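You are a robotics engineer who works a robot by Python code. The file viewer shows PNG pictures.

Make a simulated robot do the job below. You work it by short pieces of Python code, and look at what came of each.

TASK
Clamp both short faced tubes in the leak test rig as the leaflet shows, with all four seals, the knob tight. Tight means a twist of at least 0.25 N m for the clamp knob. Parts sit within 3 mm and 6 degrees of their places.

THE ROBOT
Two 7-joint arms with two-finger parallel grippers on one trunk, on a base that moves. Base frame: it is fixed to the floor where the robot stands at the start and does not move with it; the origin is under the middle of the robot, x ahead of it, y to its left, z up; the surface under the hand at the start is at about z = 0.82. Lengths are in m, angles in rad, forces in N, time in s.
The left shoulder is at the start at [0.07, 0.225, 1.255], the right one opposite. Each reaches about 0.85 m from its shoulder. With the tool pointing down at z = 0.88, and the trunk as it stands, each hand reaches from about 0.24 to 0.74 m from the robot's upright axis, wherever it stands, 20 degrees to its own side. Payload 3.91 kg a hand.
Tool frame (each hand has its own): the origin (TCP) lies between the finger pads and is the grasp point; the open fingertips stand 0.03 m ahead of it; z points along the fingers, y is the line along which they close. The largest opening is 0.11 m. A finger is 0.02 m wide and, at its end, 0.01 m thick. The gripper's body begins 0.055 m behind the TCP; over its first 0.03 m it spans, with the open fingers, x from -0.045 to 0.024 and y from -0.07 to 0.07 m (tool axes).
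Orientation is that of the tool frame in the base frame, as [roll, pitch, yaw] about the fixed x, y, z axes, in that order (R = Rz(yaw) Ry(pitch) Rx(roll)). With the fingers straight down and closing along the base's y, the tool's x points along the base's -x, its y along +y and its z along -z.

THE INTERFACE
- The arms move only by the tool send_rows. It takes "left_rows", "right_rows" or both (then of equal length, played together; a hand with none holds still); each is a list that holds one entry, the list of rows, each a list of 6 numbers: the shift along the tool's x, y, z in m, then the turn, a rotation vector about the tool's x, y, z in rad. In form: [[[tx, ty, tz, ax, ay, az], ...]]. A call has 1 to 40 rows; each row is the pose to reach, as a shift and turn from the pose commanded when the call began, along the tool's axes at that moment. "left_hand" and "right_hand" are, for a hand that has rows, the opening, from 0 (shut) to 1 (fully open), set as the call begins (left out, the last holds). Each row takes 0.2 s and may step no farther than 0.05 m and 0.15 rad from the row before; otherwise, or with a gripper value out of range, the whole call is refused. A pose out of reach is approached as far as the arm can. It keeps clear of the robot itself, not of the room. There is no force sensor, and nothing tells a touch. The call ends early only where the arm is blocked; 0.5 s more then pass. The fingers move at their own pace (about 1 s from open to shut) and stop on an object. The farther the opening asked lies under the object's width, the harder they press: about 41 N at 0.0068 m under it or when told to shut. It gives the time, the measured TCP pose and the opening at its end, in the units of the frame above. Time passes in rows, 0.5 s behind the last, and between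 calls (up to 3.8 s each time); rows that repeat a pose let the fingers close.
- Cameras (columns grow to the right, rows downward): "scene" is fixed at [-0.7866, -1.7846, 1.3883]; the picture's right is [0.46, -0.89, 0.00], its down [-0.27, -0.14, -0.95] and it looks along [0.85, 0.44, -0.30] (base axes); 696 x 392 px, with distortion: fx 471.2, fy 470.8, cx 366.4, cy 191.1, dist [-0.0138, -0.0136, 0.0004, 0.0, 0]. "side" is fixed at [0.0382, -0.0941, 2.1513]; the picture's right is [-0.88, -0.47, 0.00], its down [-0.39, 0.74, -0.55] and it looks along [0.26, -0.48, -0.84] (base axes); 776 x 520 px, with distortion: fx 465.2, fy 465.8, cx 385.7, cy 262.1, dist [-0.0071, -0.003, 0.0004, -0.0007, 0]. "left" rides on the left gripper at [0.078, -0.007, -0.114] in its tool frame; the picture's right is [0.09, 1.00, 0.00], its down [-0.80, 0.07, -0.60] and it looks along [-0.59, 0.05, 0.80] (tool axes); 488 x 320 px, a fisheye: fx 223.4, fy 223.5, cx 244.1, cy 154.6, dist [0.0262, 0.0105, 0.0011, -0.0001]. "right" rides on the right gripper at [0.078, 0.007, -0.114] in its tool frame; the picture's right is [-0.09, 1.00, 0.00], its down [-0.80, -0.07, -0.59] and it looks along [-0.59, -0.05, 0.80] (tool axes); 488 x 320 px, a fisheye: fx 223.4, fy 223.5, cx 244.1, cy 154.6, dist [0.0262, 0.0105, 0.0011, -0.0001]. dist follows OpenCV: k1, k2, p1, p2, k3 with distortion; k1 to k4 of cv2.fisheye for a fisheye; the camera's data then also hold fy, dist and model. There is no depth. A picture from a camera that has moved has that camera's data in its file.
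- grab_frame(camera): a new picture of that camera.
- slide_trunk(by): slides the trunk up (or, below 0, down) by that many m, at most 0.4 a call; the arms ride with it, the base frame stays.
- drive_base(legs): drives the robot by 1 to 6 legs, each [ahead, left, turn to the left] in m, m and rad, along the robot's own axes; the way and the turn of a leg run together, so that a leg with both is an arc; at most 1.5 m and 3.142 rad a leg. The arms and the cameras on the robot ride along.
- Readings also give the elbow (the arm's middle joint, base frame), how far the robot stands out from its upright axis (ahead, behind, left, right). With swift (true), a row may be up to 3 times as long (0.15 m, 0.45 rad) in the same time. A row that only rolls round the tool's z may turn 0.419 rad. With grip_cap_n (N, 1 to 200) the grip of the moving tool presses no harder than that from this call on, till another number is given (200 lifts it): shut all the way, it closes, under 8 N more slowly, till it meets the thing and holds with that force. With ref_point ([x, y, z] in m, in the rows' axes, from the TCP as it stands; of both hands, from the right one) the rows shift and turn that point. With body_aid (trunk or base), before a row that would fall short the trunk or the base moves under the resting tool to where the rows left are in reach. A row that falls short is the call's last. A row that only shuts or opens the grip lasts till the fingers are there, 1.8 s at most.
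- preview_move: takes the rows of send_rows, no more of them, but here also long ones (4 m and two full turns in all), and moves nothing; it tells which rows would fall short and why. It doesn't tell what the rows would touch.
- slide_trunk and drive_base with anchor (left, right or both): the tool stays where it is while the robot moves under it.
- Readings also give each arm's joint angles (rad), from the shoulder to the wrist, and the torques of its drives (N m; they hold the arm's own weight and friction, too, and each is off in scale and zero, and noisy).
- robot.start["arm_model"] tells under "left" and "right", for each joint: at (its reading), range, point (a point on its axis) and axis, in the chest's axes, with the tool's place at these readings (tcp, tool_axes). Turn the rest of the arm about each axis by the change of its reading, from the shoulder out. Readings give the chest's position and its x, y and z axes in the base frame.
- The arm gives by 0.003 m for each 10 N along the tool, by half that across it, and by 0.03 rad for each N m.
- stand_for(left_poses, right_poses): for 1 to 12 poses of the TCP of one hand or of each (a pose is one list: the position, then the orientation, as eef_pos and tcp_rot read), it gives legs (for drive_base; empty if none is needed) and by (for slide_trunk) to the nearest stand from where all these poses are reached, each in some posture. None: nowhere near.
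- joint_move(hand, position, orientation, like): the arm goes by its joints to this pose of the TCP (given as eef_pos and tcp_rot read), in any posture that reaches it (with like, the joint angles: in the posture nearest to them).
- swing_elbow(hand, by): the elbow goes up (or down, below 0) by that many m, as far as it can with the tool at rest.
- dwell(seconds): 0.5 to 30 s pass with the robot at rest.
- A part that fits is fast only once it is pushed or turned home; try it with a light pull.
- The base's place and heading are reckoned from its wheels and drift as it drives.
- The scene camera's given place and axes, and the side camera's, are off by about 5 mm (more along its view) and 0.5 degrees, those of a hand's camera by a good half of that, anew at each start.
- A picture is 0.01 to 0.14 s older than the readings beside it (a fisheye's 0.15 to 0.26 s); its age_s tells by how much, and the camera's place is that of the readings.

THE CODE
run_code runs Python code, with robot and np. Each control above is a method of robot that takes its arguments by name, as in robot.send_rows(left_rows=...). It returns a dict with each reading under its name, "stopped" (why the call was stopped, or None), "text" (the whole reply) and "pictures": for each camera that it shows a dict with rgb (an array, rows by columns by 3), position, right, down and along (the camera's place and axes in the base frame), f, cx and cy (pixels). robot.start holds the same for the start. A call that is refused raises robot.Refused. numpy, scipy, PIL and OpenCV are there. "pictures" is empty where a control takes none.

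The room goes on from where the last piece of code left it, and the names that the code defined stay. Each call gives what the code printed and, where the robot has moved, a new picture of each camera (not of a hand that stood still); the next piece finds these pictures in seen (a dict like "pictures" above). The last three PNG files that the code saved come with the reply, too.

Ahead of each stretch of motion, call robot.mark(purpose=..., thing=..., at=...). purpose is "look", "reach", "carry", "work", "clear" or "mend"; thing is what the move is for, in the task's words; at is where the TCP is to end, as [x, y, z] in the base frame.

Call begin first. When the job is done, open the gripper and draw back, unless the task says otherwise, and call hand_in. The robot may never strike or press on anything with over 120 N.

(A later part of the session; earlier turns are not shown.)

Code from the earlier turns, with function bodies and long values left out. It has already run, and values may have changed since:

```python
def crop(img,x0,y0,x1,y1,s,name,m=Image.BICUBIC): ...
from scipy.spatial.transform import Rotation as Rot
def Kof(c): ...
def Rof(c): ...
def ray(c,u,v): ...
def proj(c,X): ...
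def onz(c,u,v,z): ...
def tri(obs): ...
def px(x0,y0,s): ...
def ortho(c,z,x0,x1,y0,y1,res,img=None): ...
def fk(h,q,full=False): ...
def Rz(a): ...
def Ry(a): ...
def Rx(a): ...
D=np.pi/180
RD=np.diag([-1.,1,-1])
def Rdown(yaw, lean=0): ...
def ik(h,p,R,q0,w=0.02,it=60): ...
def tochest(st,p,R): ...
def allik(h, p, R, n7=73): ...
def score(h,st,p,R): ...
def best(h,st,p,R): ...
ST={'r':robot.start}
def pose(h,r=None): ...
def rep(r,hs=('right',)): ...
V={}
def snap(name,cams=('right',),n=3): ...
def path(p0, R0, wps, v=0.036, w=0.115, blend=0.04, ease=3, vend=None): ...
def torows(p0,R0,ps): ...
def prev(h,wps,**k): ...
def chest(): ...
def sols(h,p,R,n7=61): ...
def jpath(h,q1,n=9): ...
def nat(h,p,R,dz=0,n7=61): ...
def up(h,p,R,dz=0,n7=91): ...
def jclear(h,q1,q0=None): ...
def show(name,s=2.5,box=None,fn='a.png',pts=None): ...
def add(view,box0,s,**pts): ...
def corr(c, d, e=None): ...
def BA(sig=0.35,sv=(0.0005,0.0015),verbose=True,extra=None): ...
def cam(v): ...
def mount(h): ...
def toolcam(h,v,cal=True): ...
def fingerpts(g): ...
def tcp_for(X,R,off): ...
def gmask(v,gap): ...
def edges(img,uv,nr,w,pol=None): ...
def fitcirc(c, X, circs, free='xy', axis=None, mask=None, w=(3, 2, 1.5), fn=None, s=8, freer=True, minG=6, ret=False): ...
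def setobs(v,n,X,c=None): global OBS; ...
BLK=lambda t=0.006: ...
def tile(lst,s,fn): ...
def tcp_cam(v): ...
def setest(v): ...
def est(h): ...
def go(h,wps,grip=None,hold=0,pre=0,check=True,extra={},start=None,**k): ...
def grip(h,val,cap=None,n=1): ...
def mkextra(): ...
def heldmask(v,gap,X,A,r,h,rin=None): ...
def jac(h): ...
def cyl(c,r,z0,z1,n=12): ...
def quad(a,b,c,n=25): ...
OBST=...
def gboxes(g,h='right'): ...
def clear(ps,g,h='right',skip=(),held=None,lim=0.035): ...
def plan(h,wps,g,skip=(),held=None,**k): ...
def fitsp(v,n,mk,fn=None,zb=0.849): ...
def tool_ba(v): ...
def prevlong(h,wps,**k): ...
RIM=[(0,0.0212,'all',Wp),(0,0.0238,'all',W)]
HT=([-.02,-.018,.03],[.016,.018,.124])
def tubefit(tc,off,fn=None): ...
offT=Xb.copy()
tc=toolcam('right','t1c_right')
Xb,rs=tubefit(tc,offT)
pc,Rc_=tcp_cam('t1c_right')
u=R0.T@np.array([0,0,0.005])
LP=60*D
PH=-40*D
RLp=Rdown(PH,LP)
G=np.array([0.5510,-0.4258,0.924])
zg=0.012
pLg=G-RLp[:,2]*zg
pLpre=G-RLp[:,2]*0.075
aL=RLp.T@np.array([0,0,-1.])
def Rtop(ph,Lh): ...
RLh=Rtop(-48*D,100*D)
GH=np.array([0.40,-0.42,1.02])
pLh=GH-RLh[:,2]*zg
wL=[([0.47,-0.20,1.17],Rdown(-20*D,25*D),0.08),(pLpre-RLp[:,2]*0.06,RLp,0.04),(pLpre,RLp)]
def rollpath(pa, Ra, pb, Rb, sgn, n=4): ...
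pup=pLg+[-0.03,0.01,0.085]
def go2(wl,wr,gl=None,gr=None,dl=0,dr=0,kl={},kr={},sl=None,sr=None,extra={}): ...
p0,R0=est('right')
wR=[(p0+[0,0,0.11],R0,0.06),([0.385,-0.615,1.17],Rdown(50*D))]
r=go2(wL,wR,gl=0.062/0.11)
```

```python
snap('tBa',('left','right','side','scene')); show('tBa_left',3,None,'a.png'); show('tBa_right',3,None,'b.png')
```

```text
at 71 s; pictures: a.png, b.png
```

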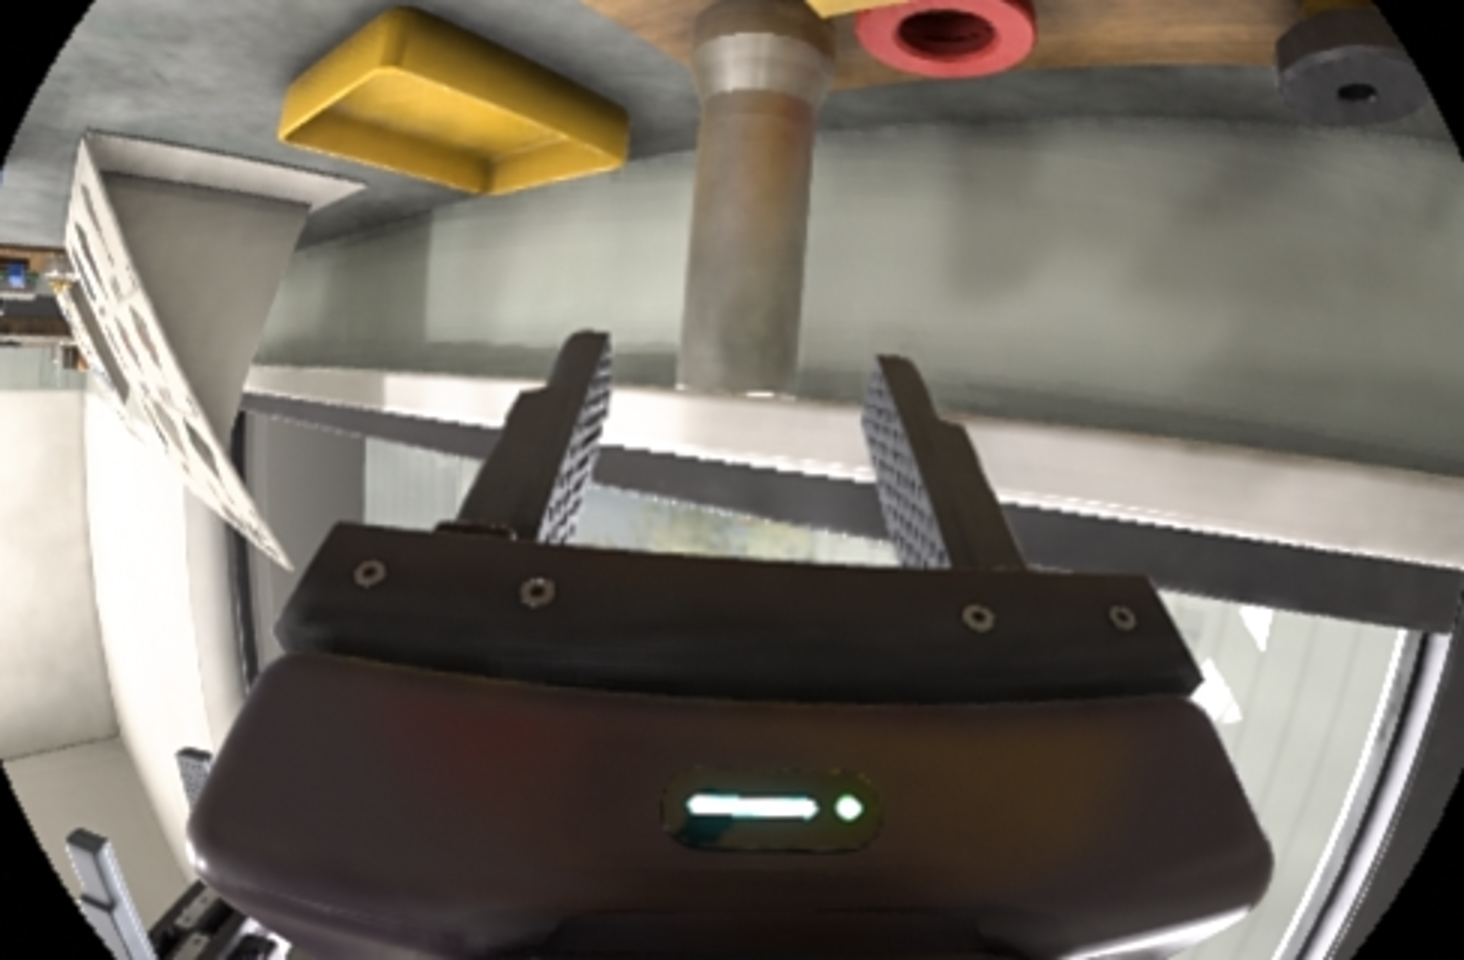

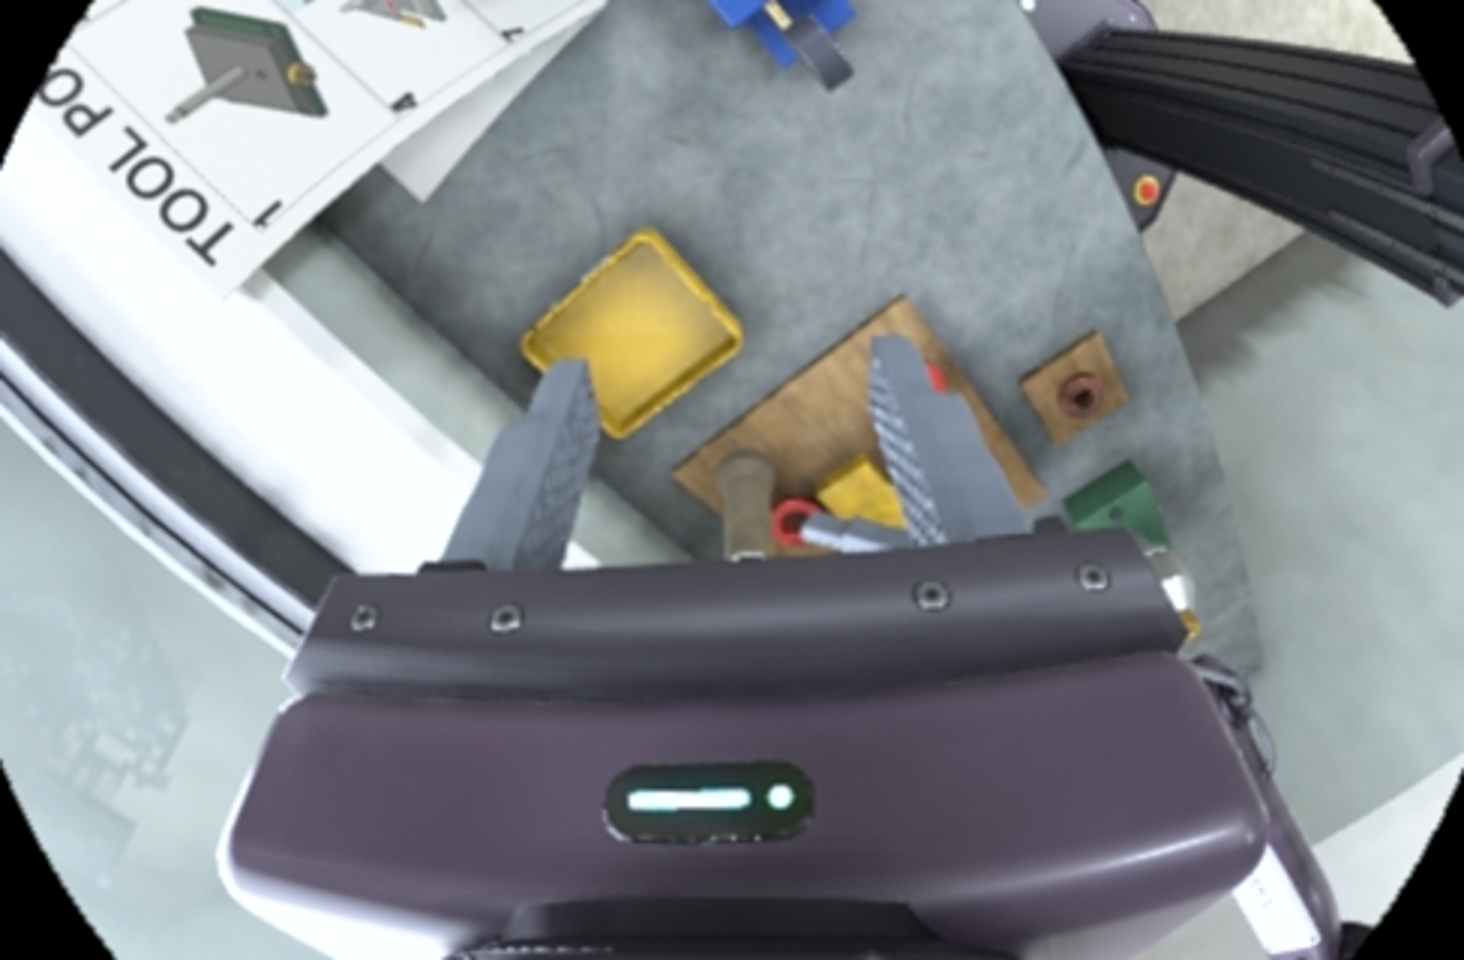

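```python
tcL=toolcam('left','tBa_left',False)
print(proj(tcL,[[0.01,s*0.0313,0.03] for s in(-1,1)]), (609/3-.33,331/3-.33),(877/3-.33,355/3-.33))
print(proj(V['tBa_left'],[[0.551,-0.4258,0.9475],[0.551,-0.4258,0.90]]), ((680+797)/6-.33,392/3), ((691+809)/6-.33,230/3))
def prevlong(h,wps,start=None,**k):
    p0,R0=est(h); ps=path(p0,R0,wps,v=0.05,w=0.2,ease=1); ps=ps[:40]
    print(len(ps),robot.preview_move(**{h+'_rows':[torows(p0,R0,ps)]})['text'])
def handover(ph,Lh,GH,roll=0):
    RLh=Rtop(ph*D,Lh*D)@Rz(roll*D); pLh=np.array(GH)-RLh[:,2]*zg; u=RLh@aL
    zr=-u; xr=RLh[:,1]*1.0
    if xr@np.array([-1,-1,0])<0: xr=-xr
    RRh=np.stack([xr,np.cross(zr,xr),zr],1)
    return pLh,RLh,np.array(GH)+u*(0.094+0.008),RRh,u
for ph,Lh,GH in ((-48,100,[0.42,-0.42,1.02]),(-50,95,[0.43,-0.44,1.02]),(-60,95,[0.40,-0.45,1.02])):
    pLh,RLh,pRh,RRh,u=handover(ph,Lh,GH); print(ph,Lh,GH,u,pRh)
    for sgn in (1,-1):
        prevlong('left',[(pLg,RLp,0.001),(pup,RLp)]+rollpath(pup,RLp,pLh,RLh,sgn))
    RS=Rdown(48*D)
    prevlong('right',[(pRh+u*0.055,RRh,0.001),(pRh,RRh,0.001),(pRh+u*0.05,RRh),([0.33,-0.62,1.09],RS),([0.276,-0.707,1.05],RS),([0.276,-0.707,0.98],RS)])
```

```text
[[201.1023 108.5089]
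 [288.4449 115.3853]] (202.67, 110.00333333333333) (292.00333333333333, 118.00333333333333)
[[241.5022 126.8871]
 [245.6401  75.9937]] (245.83666666666664, 130.66666666666666) (249.67, 76.66666666666667)
-48 100 [0.42, -0.42, 1.02] [ 0.2289 -0.2542  0.9397] [ 0.4433 -0.4459  1.1158]
19 every row is in reach
19 every row is in reach
13 every row is in reach
-50 95 [0.43, -0.44, 1.02] [ 0.2717 -0.3237  0.9063] [ 0.4577 -0.473   1.1124]
19 every row is in reach
19 every row is in reach
13 every row is in reach
-60 95 [0.4, -0.45, 1.02] [ 0.2113 -0.366   0.9063] [ 0.4216 -0.4873  1.1124]
19 every row is in reach
19 every row is in reach
12 every row is in reach
at 71 s; pictures: scene, side
```

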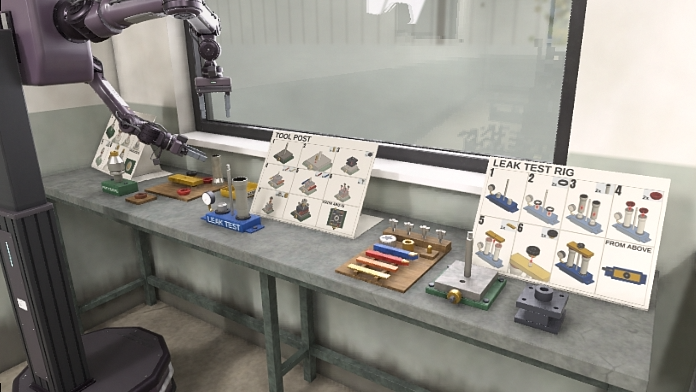

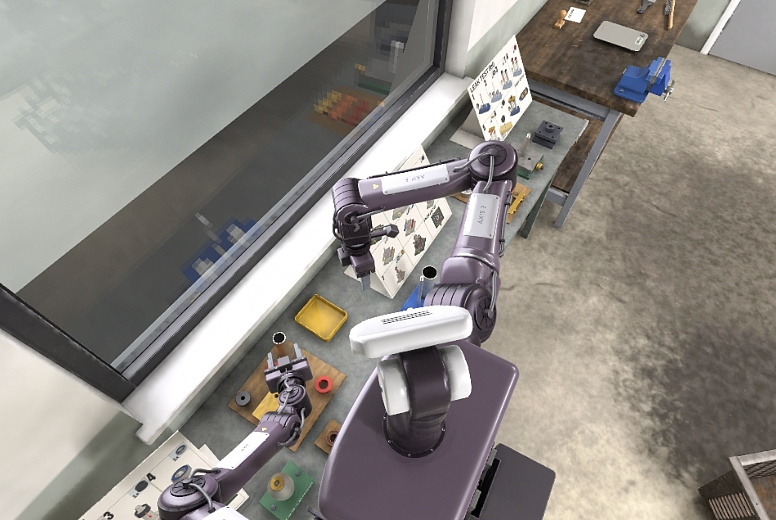

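```python
setest('tBa_left')
r=go('left',[(pLg+RLp[:,1]*0.0012,RLp)],v=0.02,ease=2)
snap('tBb',('left',)); show('tBb_left',4,(130,0,370,210),'a.png')
```

```text
t 73.2 stopped None chest [0.026, -0.2469, 1.4467] base [0.0223, -0.2447, 0.0]
left [0.5452, -0.4191, 0.9317] [3.131, 1.045, 2.433] gap 0.0618 
  q [0.927, -0.066, -2.145, 0.932, 0.311, -0.461, 1.538] tq [12.48, -6.68, 3.35, 1.47, 1.44, 0.07, -0.31] el [0.3209, -0.0544, 1.2611]
  rows 5 err mm [ 1.4 -0.9  1.7] deg [ 0.31 -0.1  -0.07]
at 73 s; pictures: scene, left, side, a.png
```

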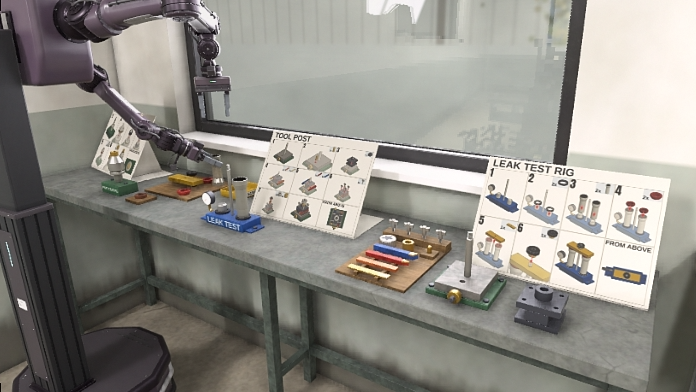

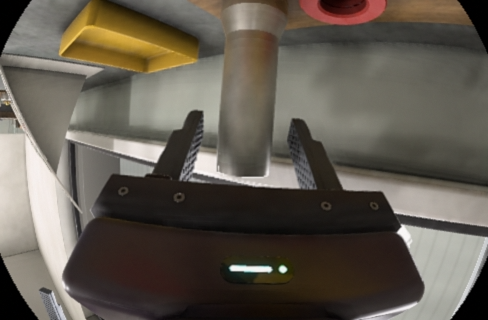

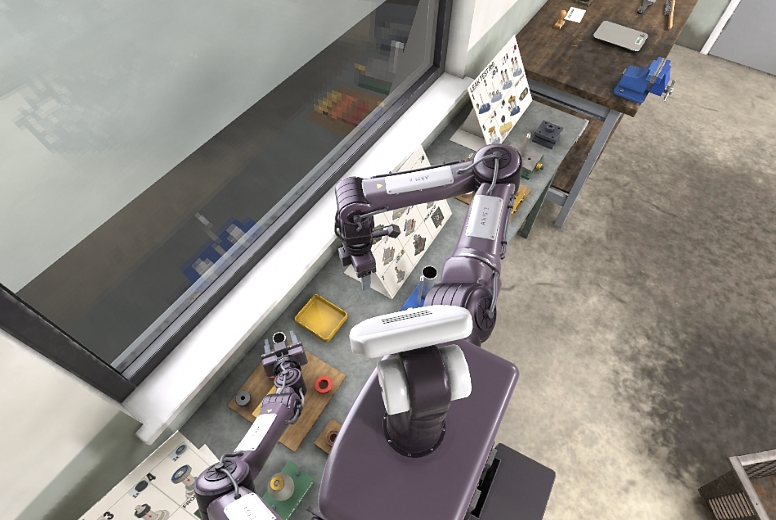

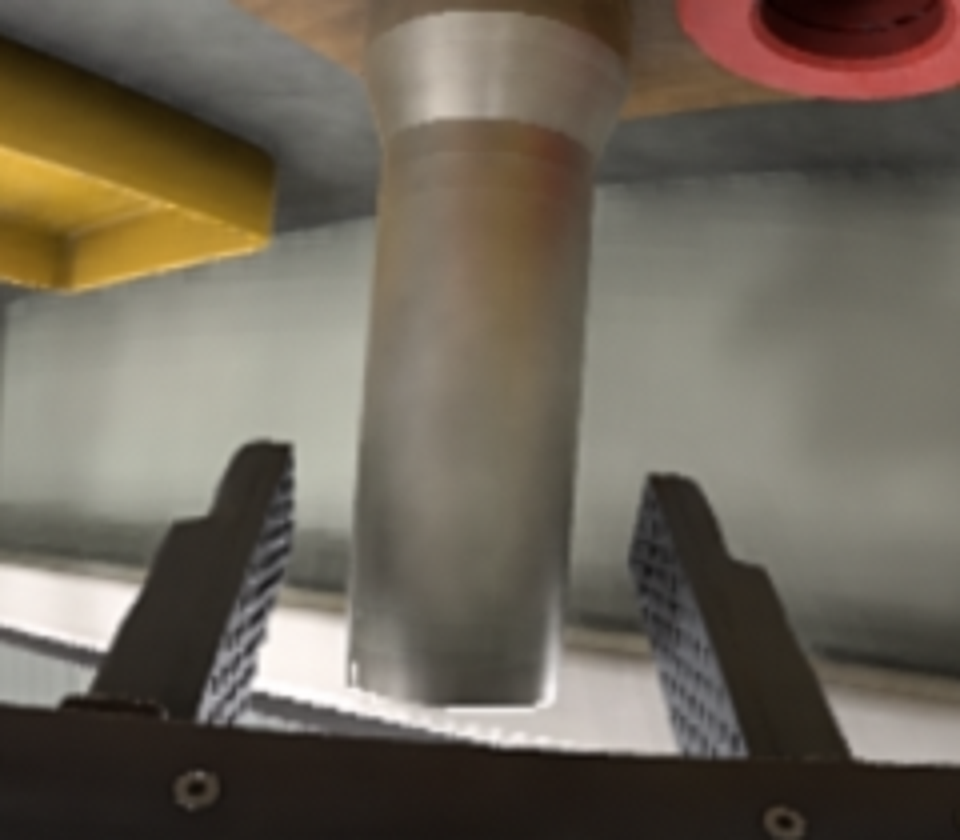

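```python
r=robot.send_rows(left_rows=[[[0,-0.0005,0,0,0,0]]*4],left_hand=0.0,grip_cap_n=30); rep(r,('left',))
snap('tBc',('left',)); p0,R0=setest('tBc_left'); print(p0)
del OBST['tubeB']
pLh,RLh,pRh,RRh,u=handover(-50,95,[0.43,-0.44,1.02])
pup=p0+[-0.025,0.008,0.075]
wF=[(pup,R0,0.04)]+rollpath(pup,R0,pLh,RLh,1)
ps=path(p0,R0,wF,w=0.14)
TP=np.array([[0,0,zg]+aL*s+rr*(np.cos(a)*np.array([0,1,0])+np.sin(a)*np.cross(aL,[0,1,0])) for s,rr in((-0.024,.018),(0.03,.018),(0.07,.02),(0.094,.0235)) for a in np.arange(0,6.28,0.5)])
allo=np.vstack([OBST[k] for k in('sill','pc','pcleaf','toolleaf')])
for p,R in ps[::2]:
    X=p+TP@R.T; print(np.round(X[:,2].min(),3),np.round(np.linalg.norm(X[:,None]-allo,axis=2).min(),3),end=' | ')
plan('left',wF,0.036,w=0.14)
```

```text
t 75.7 stopped None chest [0.0261, -0.2468, 1.4467] base [0.0223, -0.2447, 0.0]
left [0.5448, -0.4204, 0.9316] [3.14, 1.05, 2.442] gap 0.0357 
  q [0.92, -0.068, -2.143, 0.922, 0.318, -0.452, 1.536] tq [13.64, -7.2, 3.58, 2.13, 1.54, 0.0, -0.29] el [0.32, -0.0546, 1.26]
[ 0.5445 -0.4199  0.9314]
0.842 0.052 | 0.893 0.07 | 0.906 0.065 | 0.912 0.051 | 0.923 0.042 | 0.94 0.039 | 0.961 0.042 | 0.986 0.05 | 0.99 0.064 | 0.987 0.086 | 0.986 0.113 | 0.988 0.141 | 0.99 0.165 | 0.991 0.172 | 27 rows; 70 {} every row is in reach
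at 76 s; pictures: scene, left, side
```

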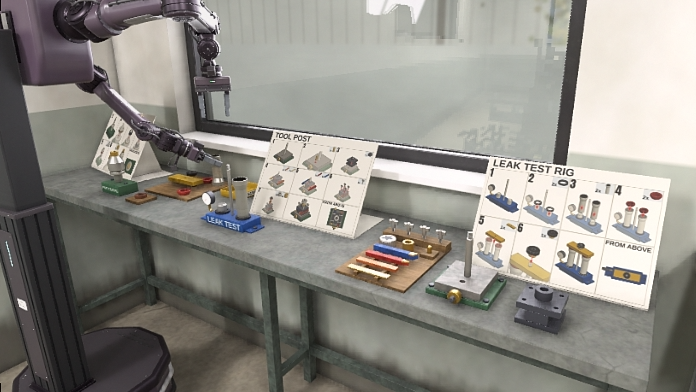

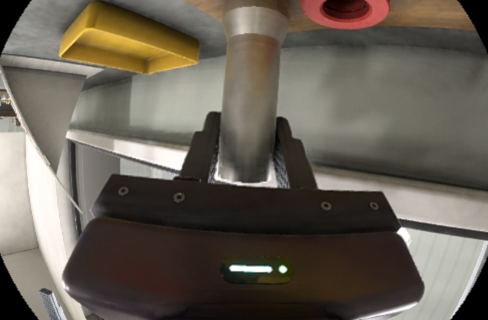

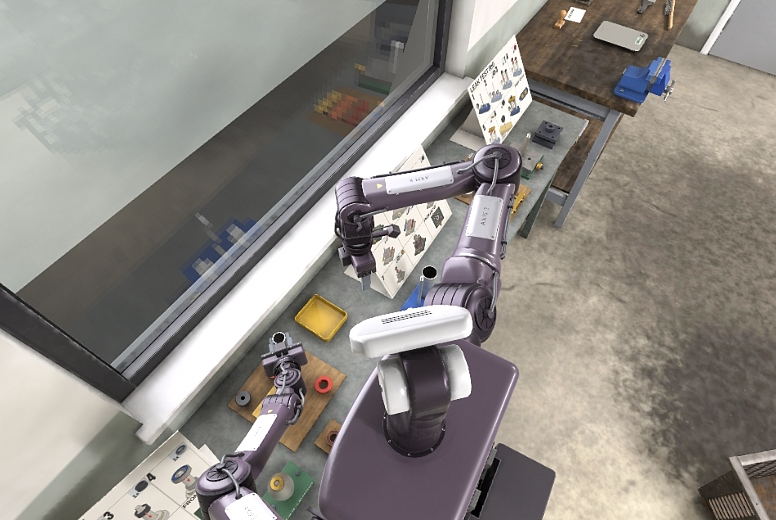

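```python
robot.mark(purpose='carry',thing='turn the upside-down tube over and offer it to the right hand',at=pLh.tolist())
r=go('left',wF,w=0.14)
```

```text
t 81.5 stopped None chest [0.0242, -0.2464, 1.4478] base [0.0223, -0.2447, 0.0]
left [0.4214, -0.4308, 1.0162] [-0.021, -1.487, 2.287] gap 0.0357 
  q [0.66, 0.007, -2.194, 1.042, 1.14, -0.122, -2.115] tq [9.25, -7.59, 2.88, 4.36, 1.76, 0.67, -0.26] el [0.2656, -0.0316, 1.2043]
  rows 27 err mm [-0.9  0.  -2.8] deg [ 0.22  0.05 -0.16]
at 82 s; pictures: scene, left, side
```

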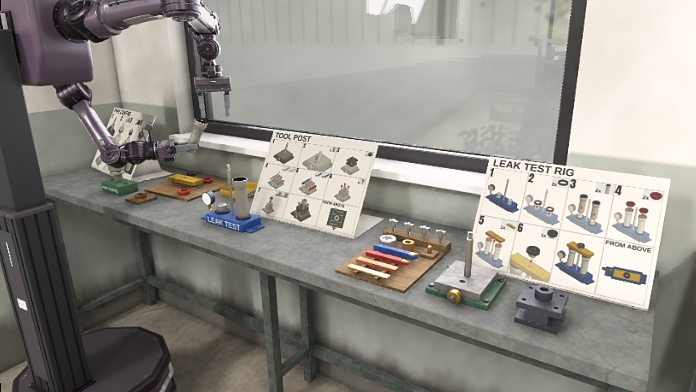

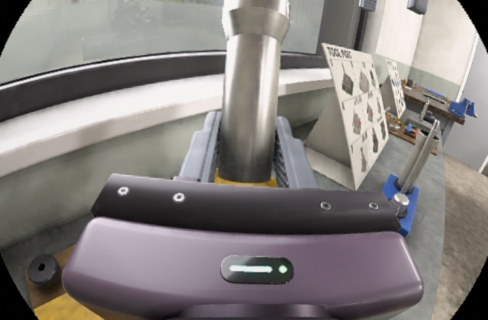

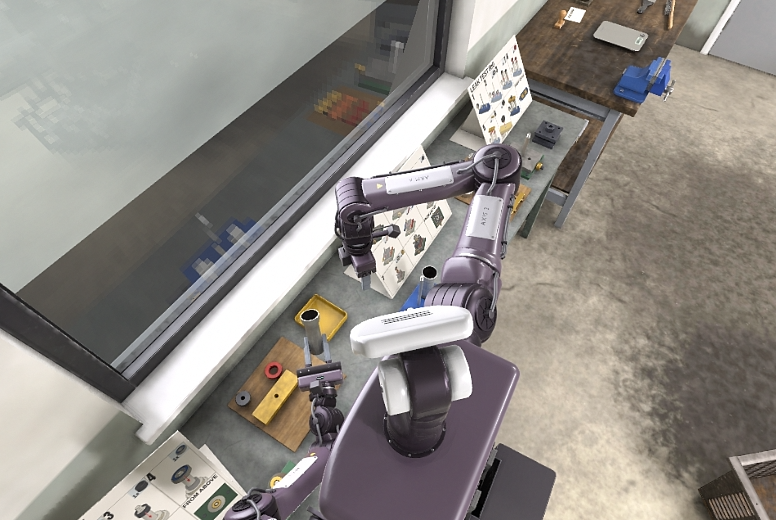

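```python
snap('hoa',('left','right','side','scene')); 
pL,RL_=setest('hoa_left')
axp=np.array([pL+RL_@(np.array([0,0,zg])+aL*s) for s in np.linspace(-0.024,0.094,8)])
show('hoa_scene',8,(150,80,260,190),'a.png',axp); show('hoa_side',8,(260,280,380,400),'b.png',axp)
prevlong('right',[(pRh+u*0.05,RRh,0.001),(pRh,RRh,0.001),(pRh+u*0.05,RRh),([0.33,-0.62,1.09],RS),([0.276,-0.707,1.05],RS),([0.276,-0.707,0.98],RS)])
print(RRh)
```

```text
13 every row is in reach
[[-0.766  -0.5826 -0.2717]
 [-0.6428  0.6943  0.3237]
 [ 0.      0.4226 -0.9063]]
at 82 s; pictures: scene, side, a.png, b.png
```

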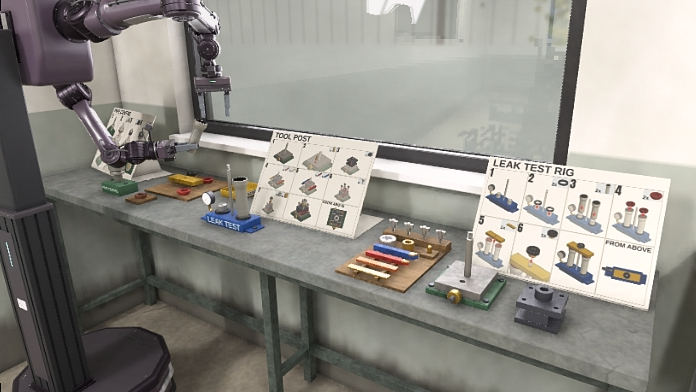

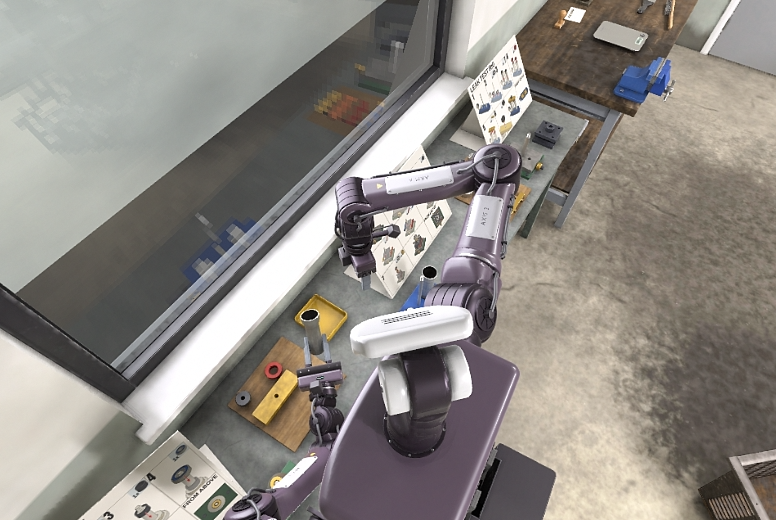

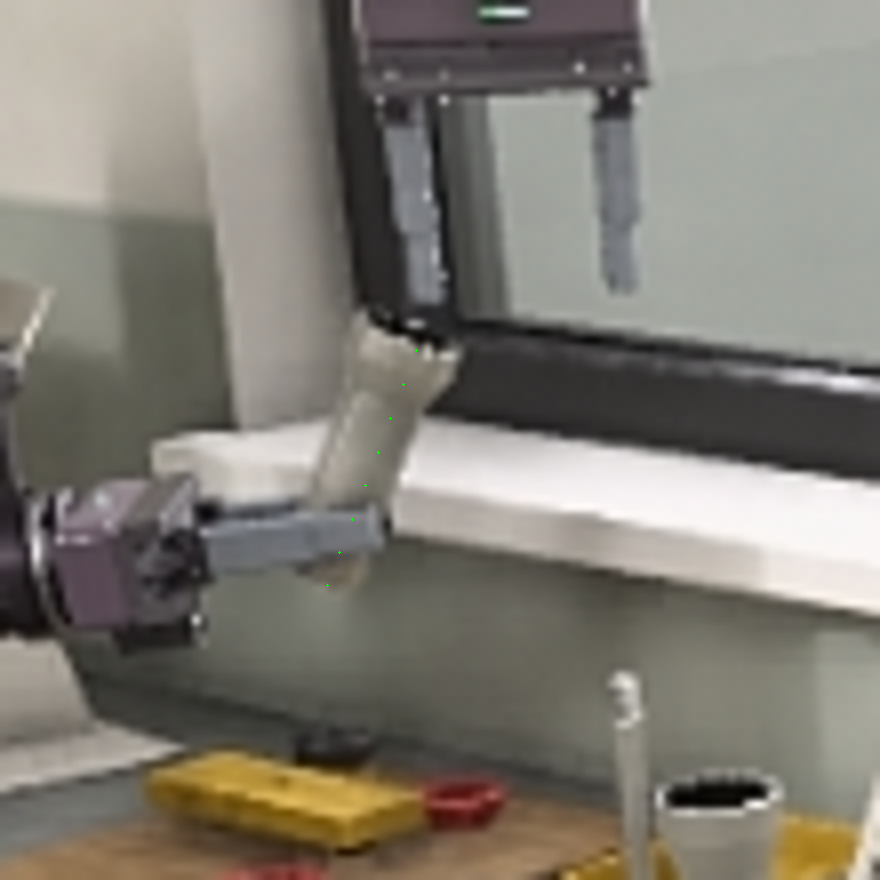

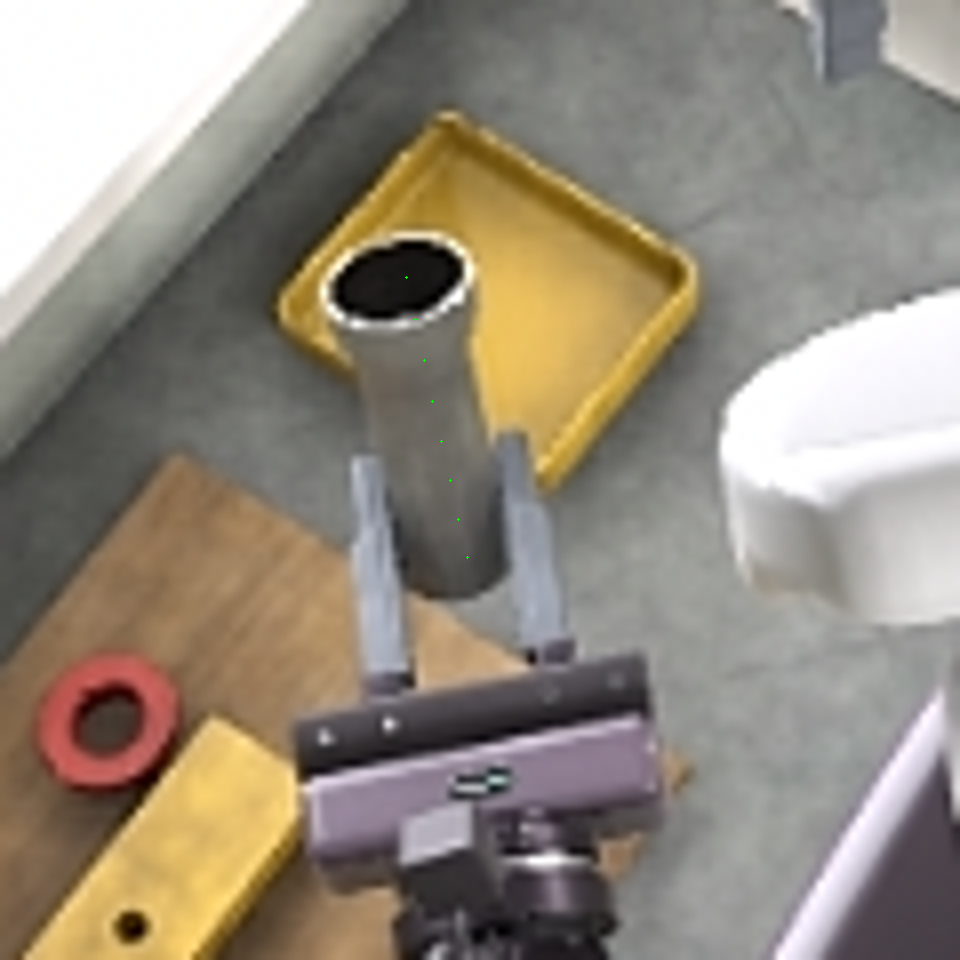

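```python
uL=RL_@aL; GHm=pL+RL_[:,2]*zg
OBST['tubeH']=pL+TP@RL_.T
OBST['tubeH']=np.vstack([OBST['tubeH'],OBST['tubeH']-uL*0.01])
xr=RL_[:,1]*np.sign(RL_[:,1]@[-1,-1,0]); RRh=np.stack([xr,np.cross(-uL,xr),-uL],1); pRh=GHm+uL*0.102
wR=[(pRh+uL*0.08+[-0.015,-0.02,0],RRh,0.03),(pRh+uL*0.05,RRh)]
plan('right',wR,0.068)
robot.mark(purpose='reach',thing='wide end of the second tube, from the left hand',at=pRh.tolist())
r=go('right',wR,v=0.03)
```

```text
7 rows; 14 {'tubeH': (0.03, 't2', 13)} every row is in reach
t 84.1 stopped None chest [0.0258, -0.2451, 1.4475] base [0.0223, -0.2447, 0.0]
right [0.4717, -0.4929, 1.1526] [2.704, 0.004, -2.445] gap 0.0676 
  q [1.902, 0.892, -2.199, 1.651, -1.164, 0.609, 1.613] tq [14.86, -2.67, 7.27, -0.75, -0.01, 0.3, -0.05] el [0.2826, -0.6911, 1.5027]
  rows 8 err mm [ 1.5 -2.7 -2.7] deg [ 0.   -0.16  0.04]
at 84 s; pictures: scene, right, side
```

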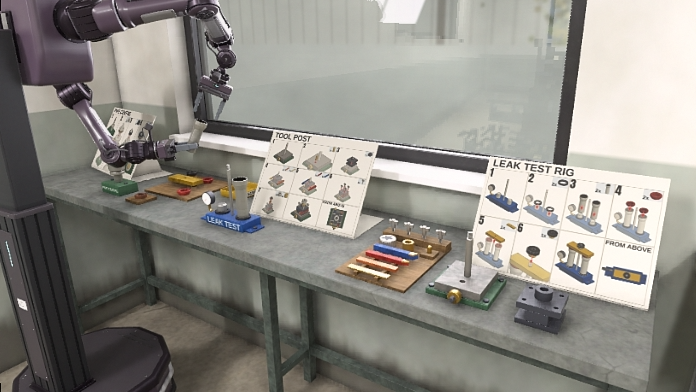

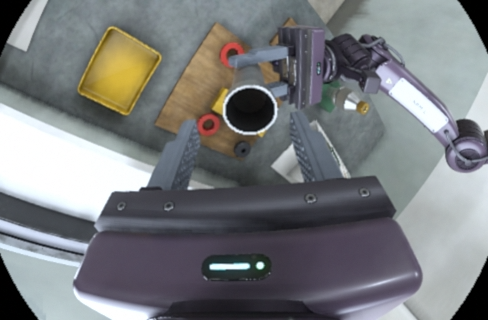

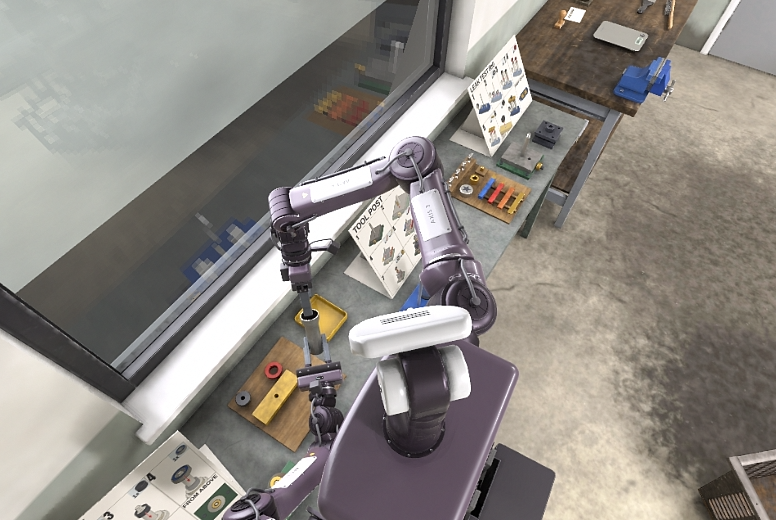

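```python
snap('hob',('right','left')); show('hob_right',5,(130,0,370,200),'a.png')
tc=toolcam('right','hob_right')
Xt,rs=fitcirc(tc,[0,0,0.058],RIM,axis=RD,free='xyz',freer=False,mask=gmask('hob_right',.068),w=(6,4,2,1.5),fn='b.png')
```

```text
fit [-0.0023  0.0054  0.0617] r [21.2 23.8] med 0.13 n 144
at 84 s; pictures: a.png, b.png
```

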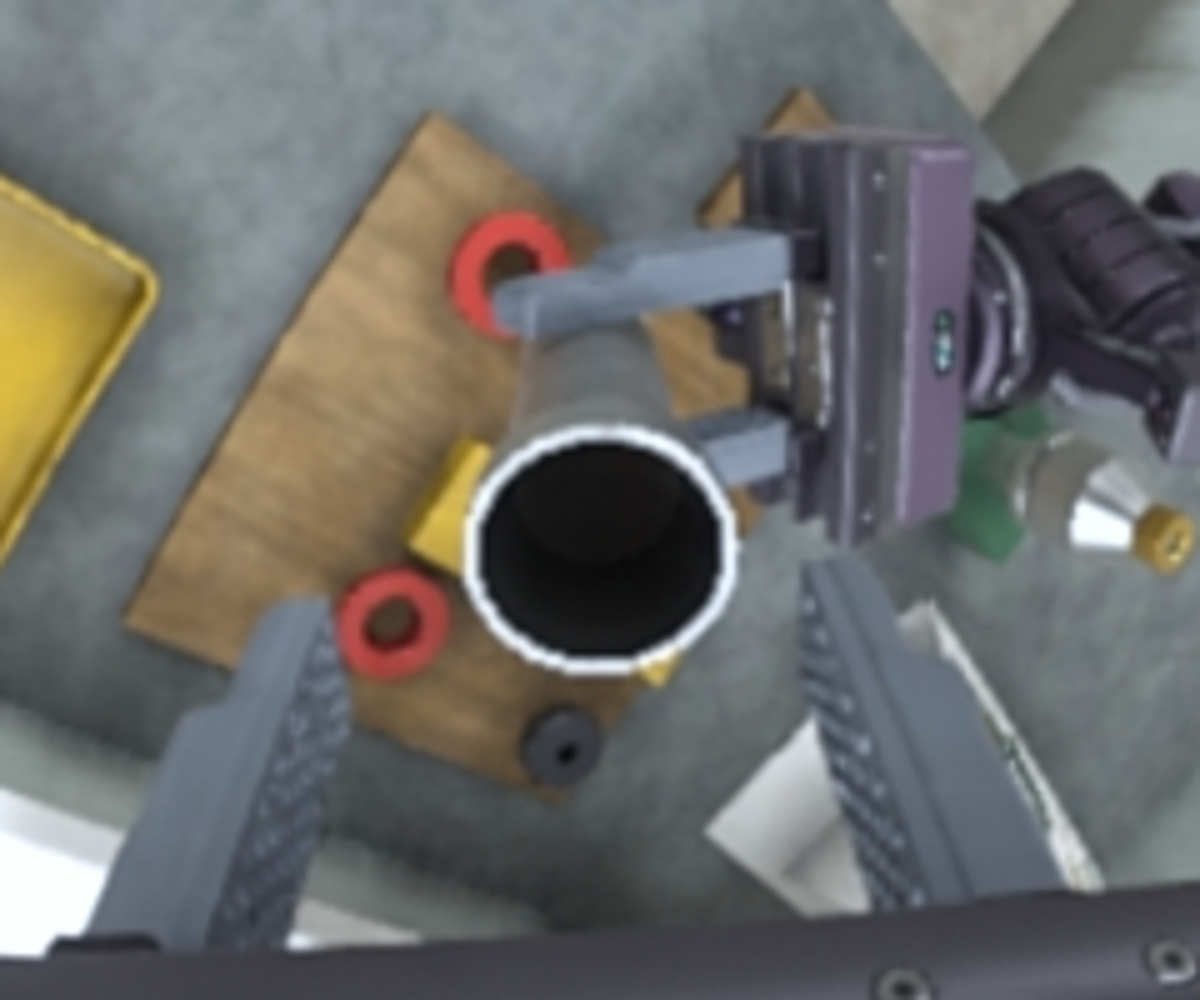

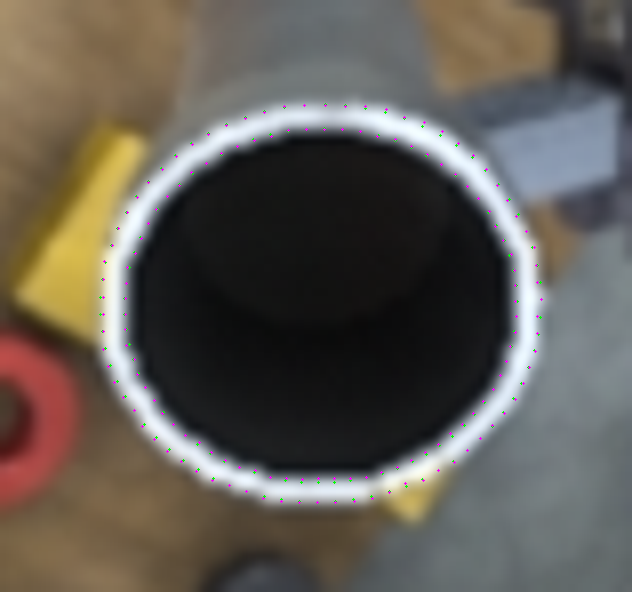

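```python
print(proj(tc,[[Xt[0],Xt[1],Xt[2]+s] for s in(0,0.05,0.07,0.08)]))
for s in (0.045,0.06,0.075):
    fitcirc(tc,Xt+[0,0,s],[(dz,0.018,a) for dz in(-0.005,0,0.005) for a in((-80,-70),(70,80))],axis=RD,free='y',freer=False,w=(4,2.5,1.5),minG=4,fn='a.png',s=14)
```

```text
[[249.6725 110.7687]
 [248.528   90.8058]
 [248.177   84.8173]
 [248.0187  82.1368]]
  fit [-0.0023  0.0059  0.1067] r [18. 18. 18. 18. 18. 18.] med 0.73 n 12
  fit [-0.0023  0.0045  0.1217] r [18. 18. 18. 18. 18. 18.] med 0.53 n 17
  fit [-0.0023  0.0049  0.1367] r [18. 18. 18. 18. 18. 18.] med 0.38 n 18
at 84 s; pictures: a.png
```

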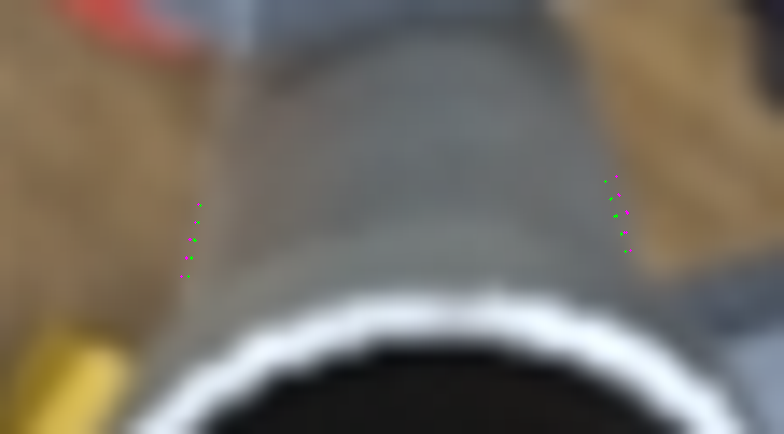

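```python
p0,R0=pose('right')
r=go('right',[(p0+R0@np.array([-0.0015,0.0054,0.02]),R0,0.01),(p0+R0@np.array([-0.0015,0.0054,0.0617-0.008]),R0)],start=(p0,R0),v=0.016,ease=2)
snap('hoc',('right',)); tc=toolcam('right','hoc_right')
Xt,rs=fitcirc(tc,[0,0,0.008],RIM,axis=RD,free='xyz',freer=False,mask=gmask('hoc_right',.068),w=(6,4,2,1.5),fn='b.png')
```

```text
t 85.5 stopped None chest [0.0259, -0.2451, 1.4475] base [0.0223, -0.2447, 0.0]
right [0.4542, -0.4711, 1.1059] [2.704, 0.004, -2.445] gap 0.0676 
  q [1.78, 0.885, -2.178, 1.693, -1.065, 0.511, 1.676] tq [14.85, -1.58, 7.27, 0.11, 0.02, 0.28, 0.04] el [0.2914, -0.6906, 1.4789]
  rows 5 err mm [-1.1 -0.5 -0.4] deg [0. 0. 0.]
  fit [-0.0024  0.0005  0.0068] r [21.2 23.8] med 0.16 n 144
at 86 s; pictures: scene, right, side, b.png
```

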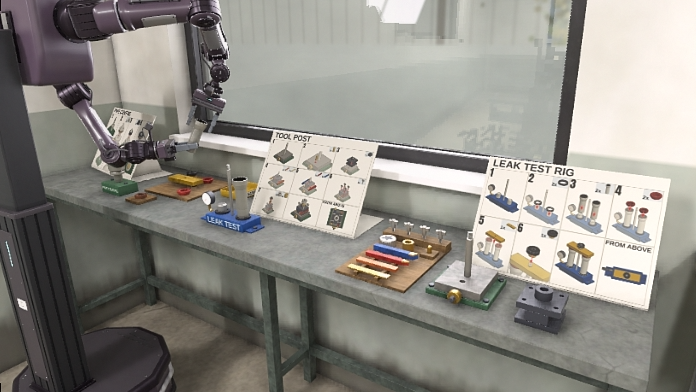

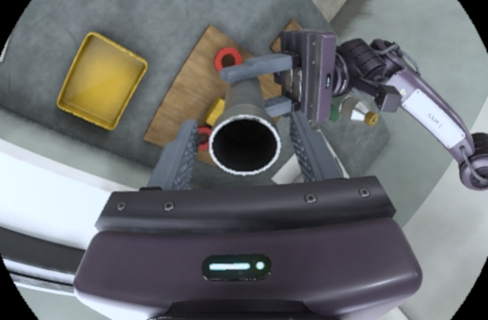

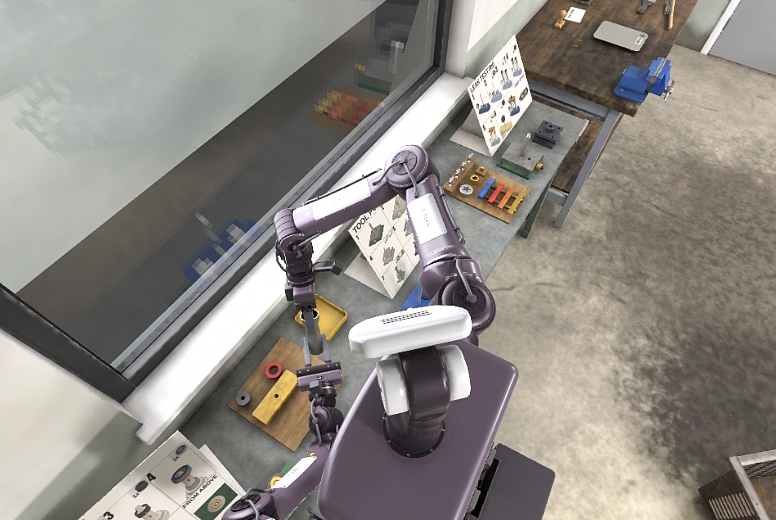

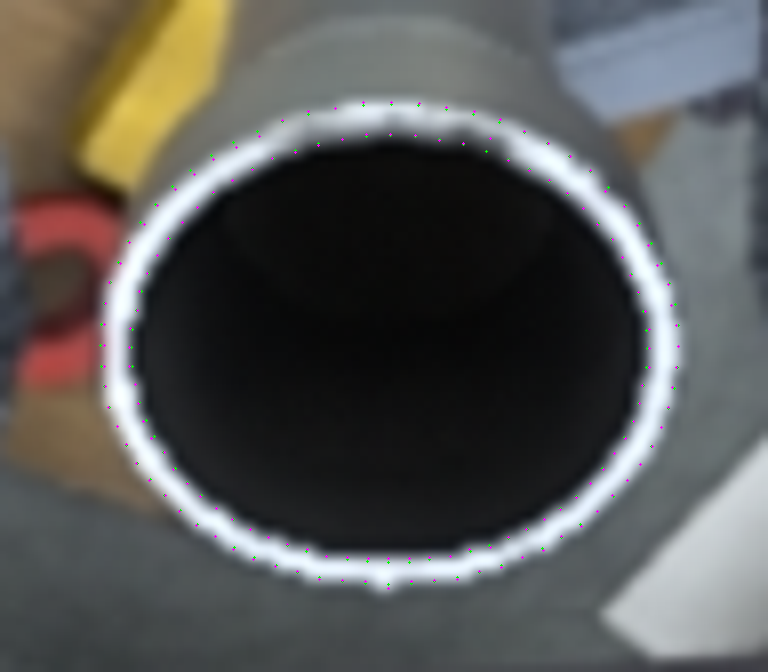

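```python
r=robot.send_rows(right_rows=[[[0,0.0004,0,0,0,0]]*4],right_hand=0.0,grip_cap_n=22); rep(r,('right','left'))
if 0.044<r['right_finger_gap']<0.049:
    robot.mark(purpose='clear',thing='second tube, left hand lets go',at=[0.36,-0.14,1.18])
    r=grip('left',0.062/0.11,n=1)
    snap('hod',('right',)); tc=toolcam('right','hod_right'); show('hod_right',6,(170,30,330,190),'a.png')
    Xt,rs=fitcirc(tc,[-0.002,0,0.0075],RIM,axis=RD,free='xyz',freer=False,mask=gmask('hod_right',.047))
del OBST['tubeH']
pL,RL_=pose('left')
wL=[(pL-RL_[:,2]*0.07+[0,0,0.02],RL_,0.05),([0.36,-0.14,1.18],Rtop(-25*D,75*D))]
plan('left',wL,0.062)
p0,R0=pose('right'); RS=Rdown(48*D); offT=np.array([-0.002,0,0.1245]); spL=np.array([0.2764,-0.7068,0.8785])
wR=[([0.36,-0.60,1.085],Rdown(46*D)@Rx(5*D),0.06),(tcp_for(spL+[0.002,0.004,0.05],RS,offT),RS,0.03),(tcp_for(spL+[0,0,0.015],RS,offT),RS)]
plan('right',wR,0.047,held=HT)
print(Rdown(46*D)@Rx(5*D))
```

```text
t 87.7 stopped None chest [0.0258, -0.245, 1.4475] base [0.0223, -0.2447, 0.0]
right [0.4529, -0.471, 1.1073] [2.702, 0.001, -2.445] gap 0.0466 
  q [1.782, 0.883, -2.176, 1.691, -1.07, 0.515, 1.676] tq [14.96, -1.28, 7.08, -0.28, -0.03, 0.37, -0.02] el [0.2925, -0.6857, 1.4772]
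left [0.4216, -0.4319, 1.0167] [-0.005, -1.483, 2.267] gap 0.0357 
  q [0.661, 0.009, -2.196, 1.045, 1.141, -0.124, -2.117] tq [9.09, -8.06, 3.12, 4.14, 1.67, 0.65, -0.23] el [0.2637, -0.0315, 1.2037]
t 88.5 stopped None chest [0.0258, -0.245, 1.4475] base [0.0223, -0.2447, 0.0]
left [0.4198, -0.4314, 1.0168] [0.004, -1.486, 2.263] gap 0.0624 
  q [0.661, 0.009, -2.196, 1.051, 1.141, -0.126, -2.119] tq [8.27, -6.71, 2.5, 3.74, 1.41, 0.52, -0.27] el [0.2681, -0.0316, 1.2033]
  fit [-0.0018 -0.      0.0055] r [21.2 23.8] med 0.13 n 104
12 rows; 30 {} every row is in reach
12 rows; 28 {'stud': (0.018, 'held', 27), 'gauge': (0.028, 'held', 23)} every row is in reach
[[-0.6947 -0.7166  0.0627]
 [-0.7193  0.692  -0.0605]
 [ 0.     -0.0872 -0.9962]]
at 89 s; pictures: scene, right, left, side, a.png
```

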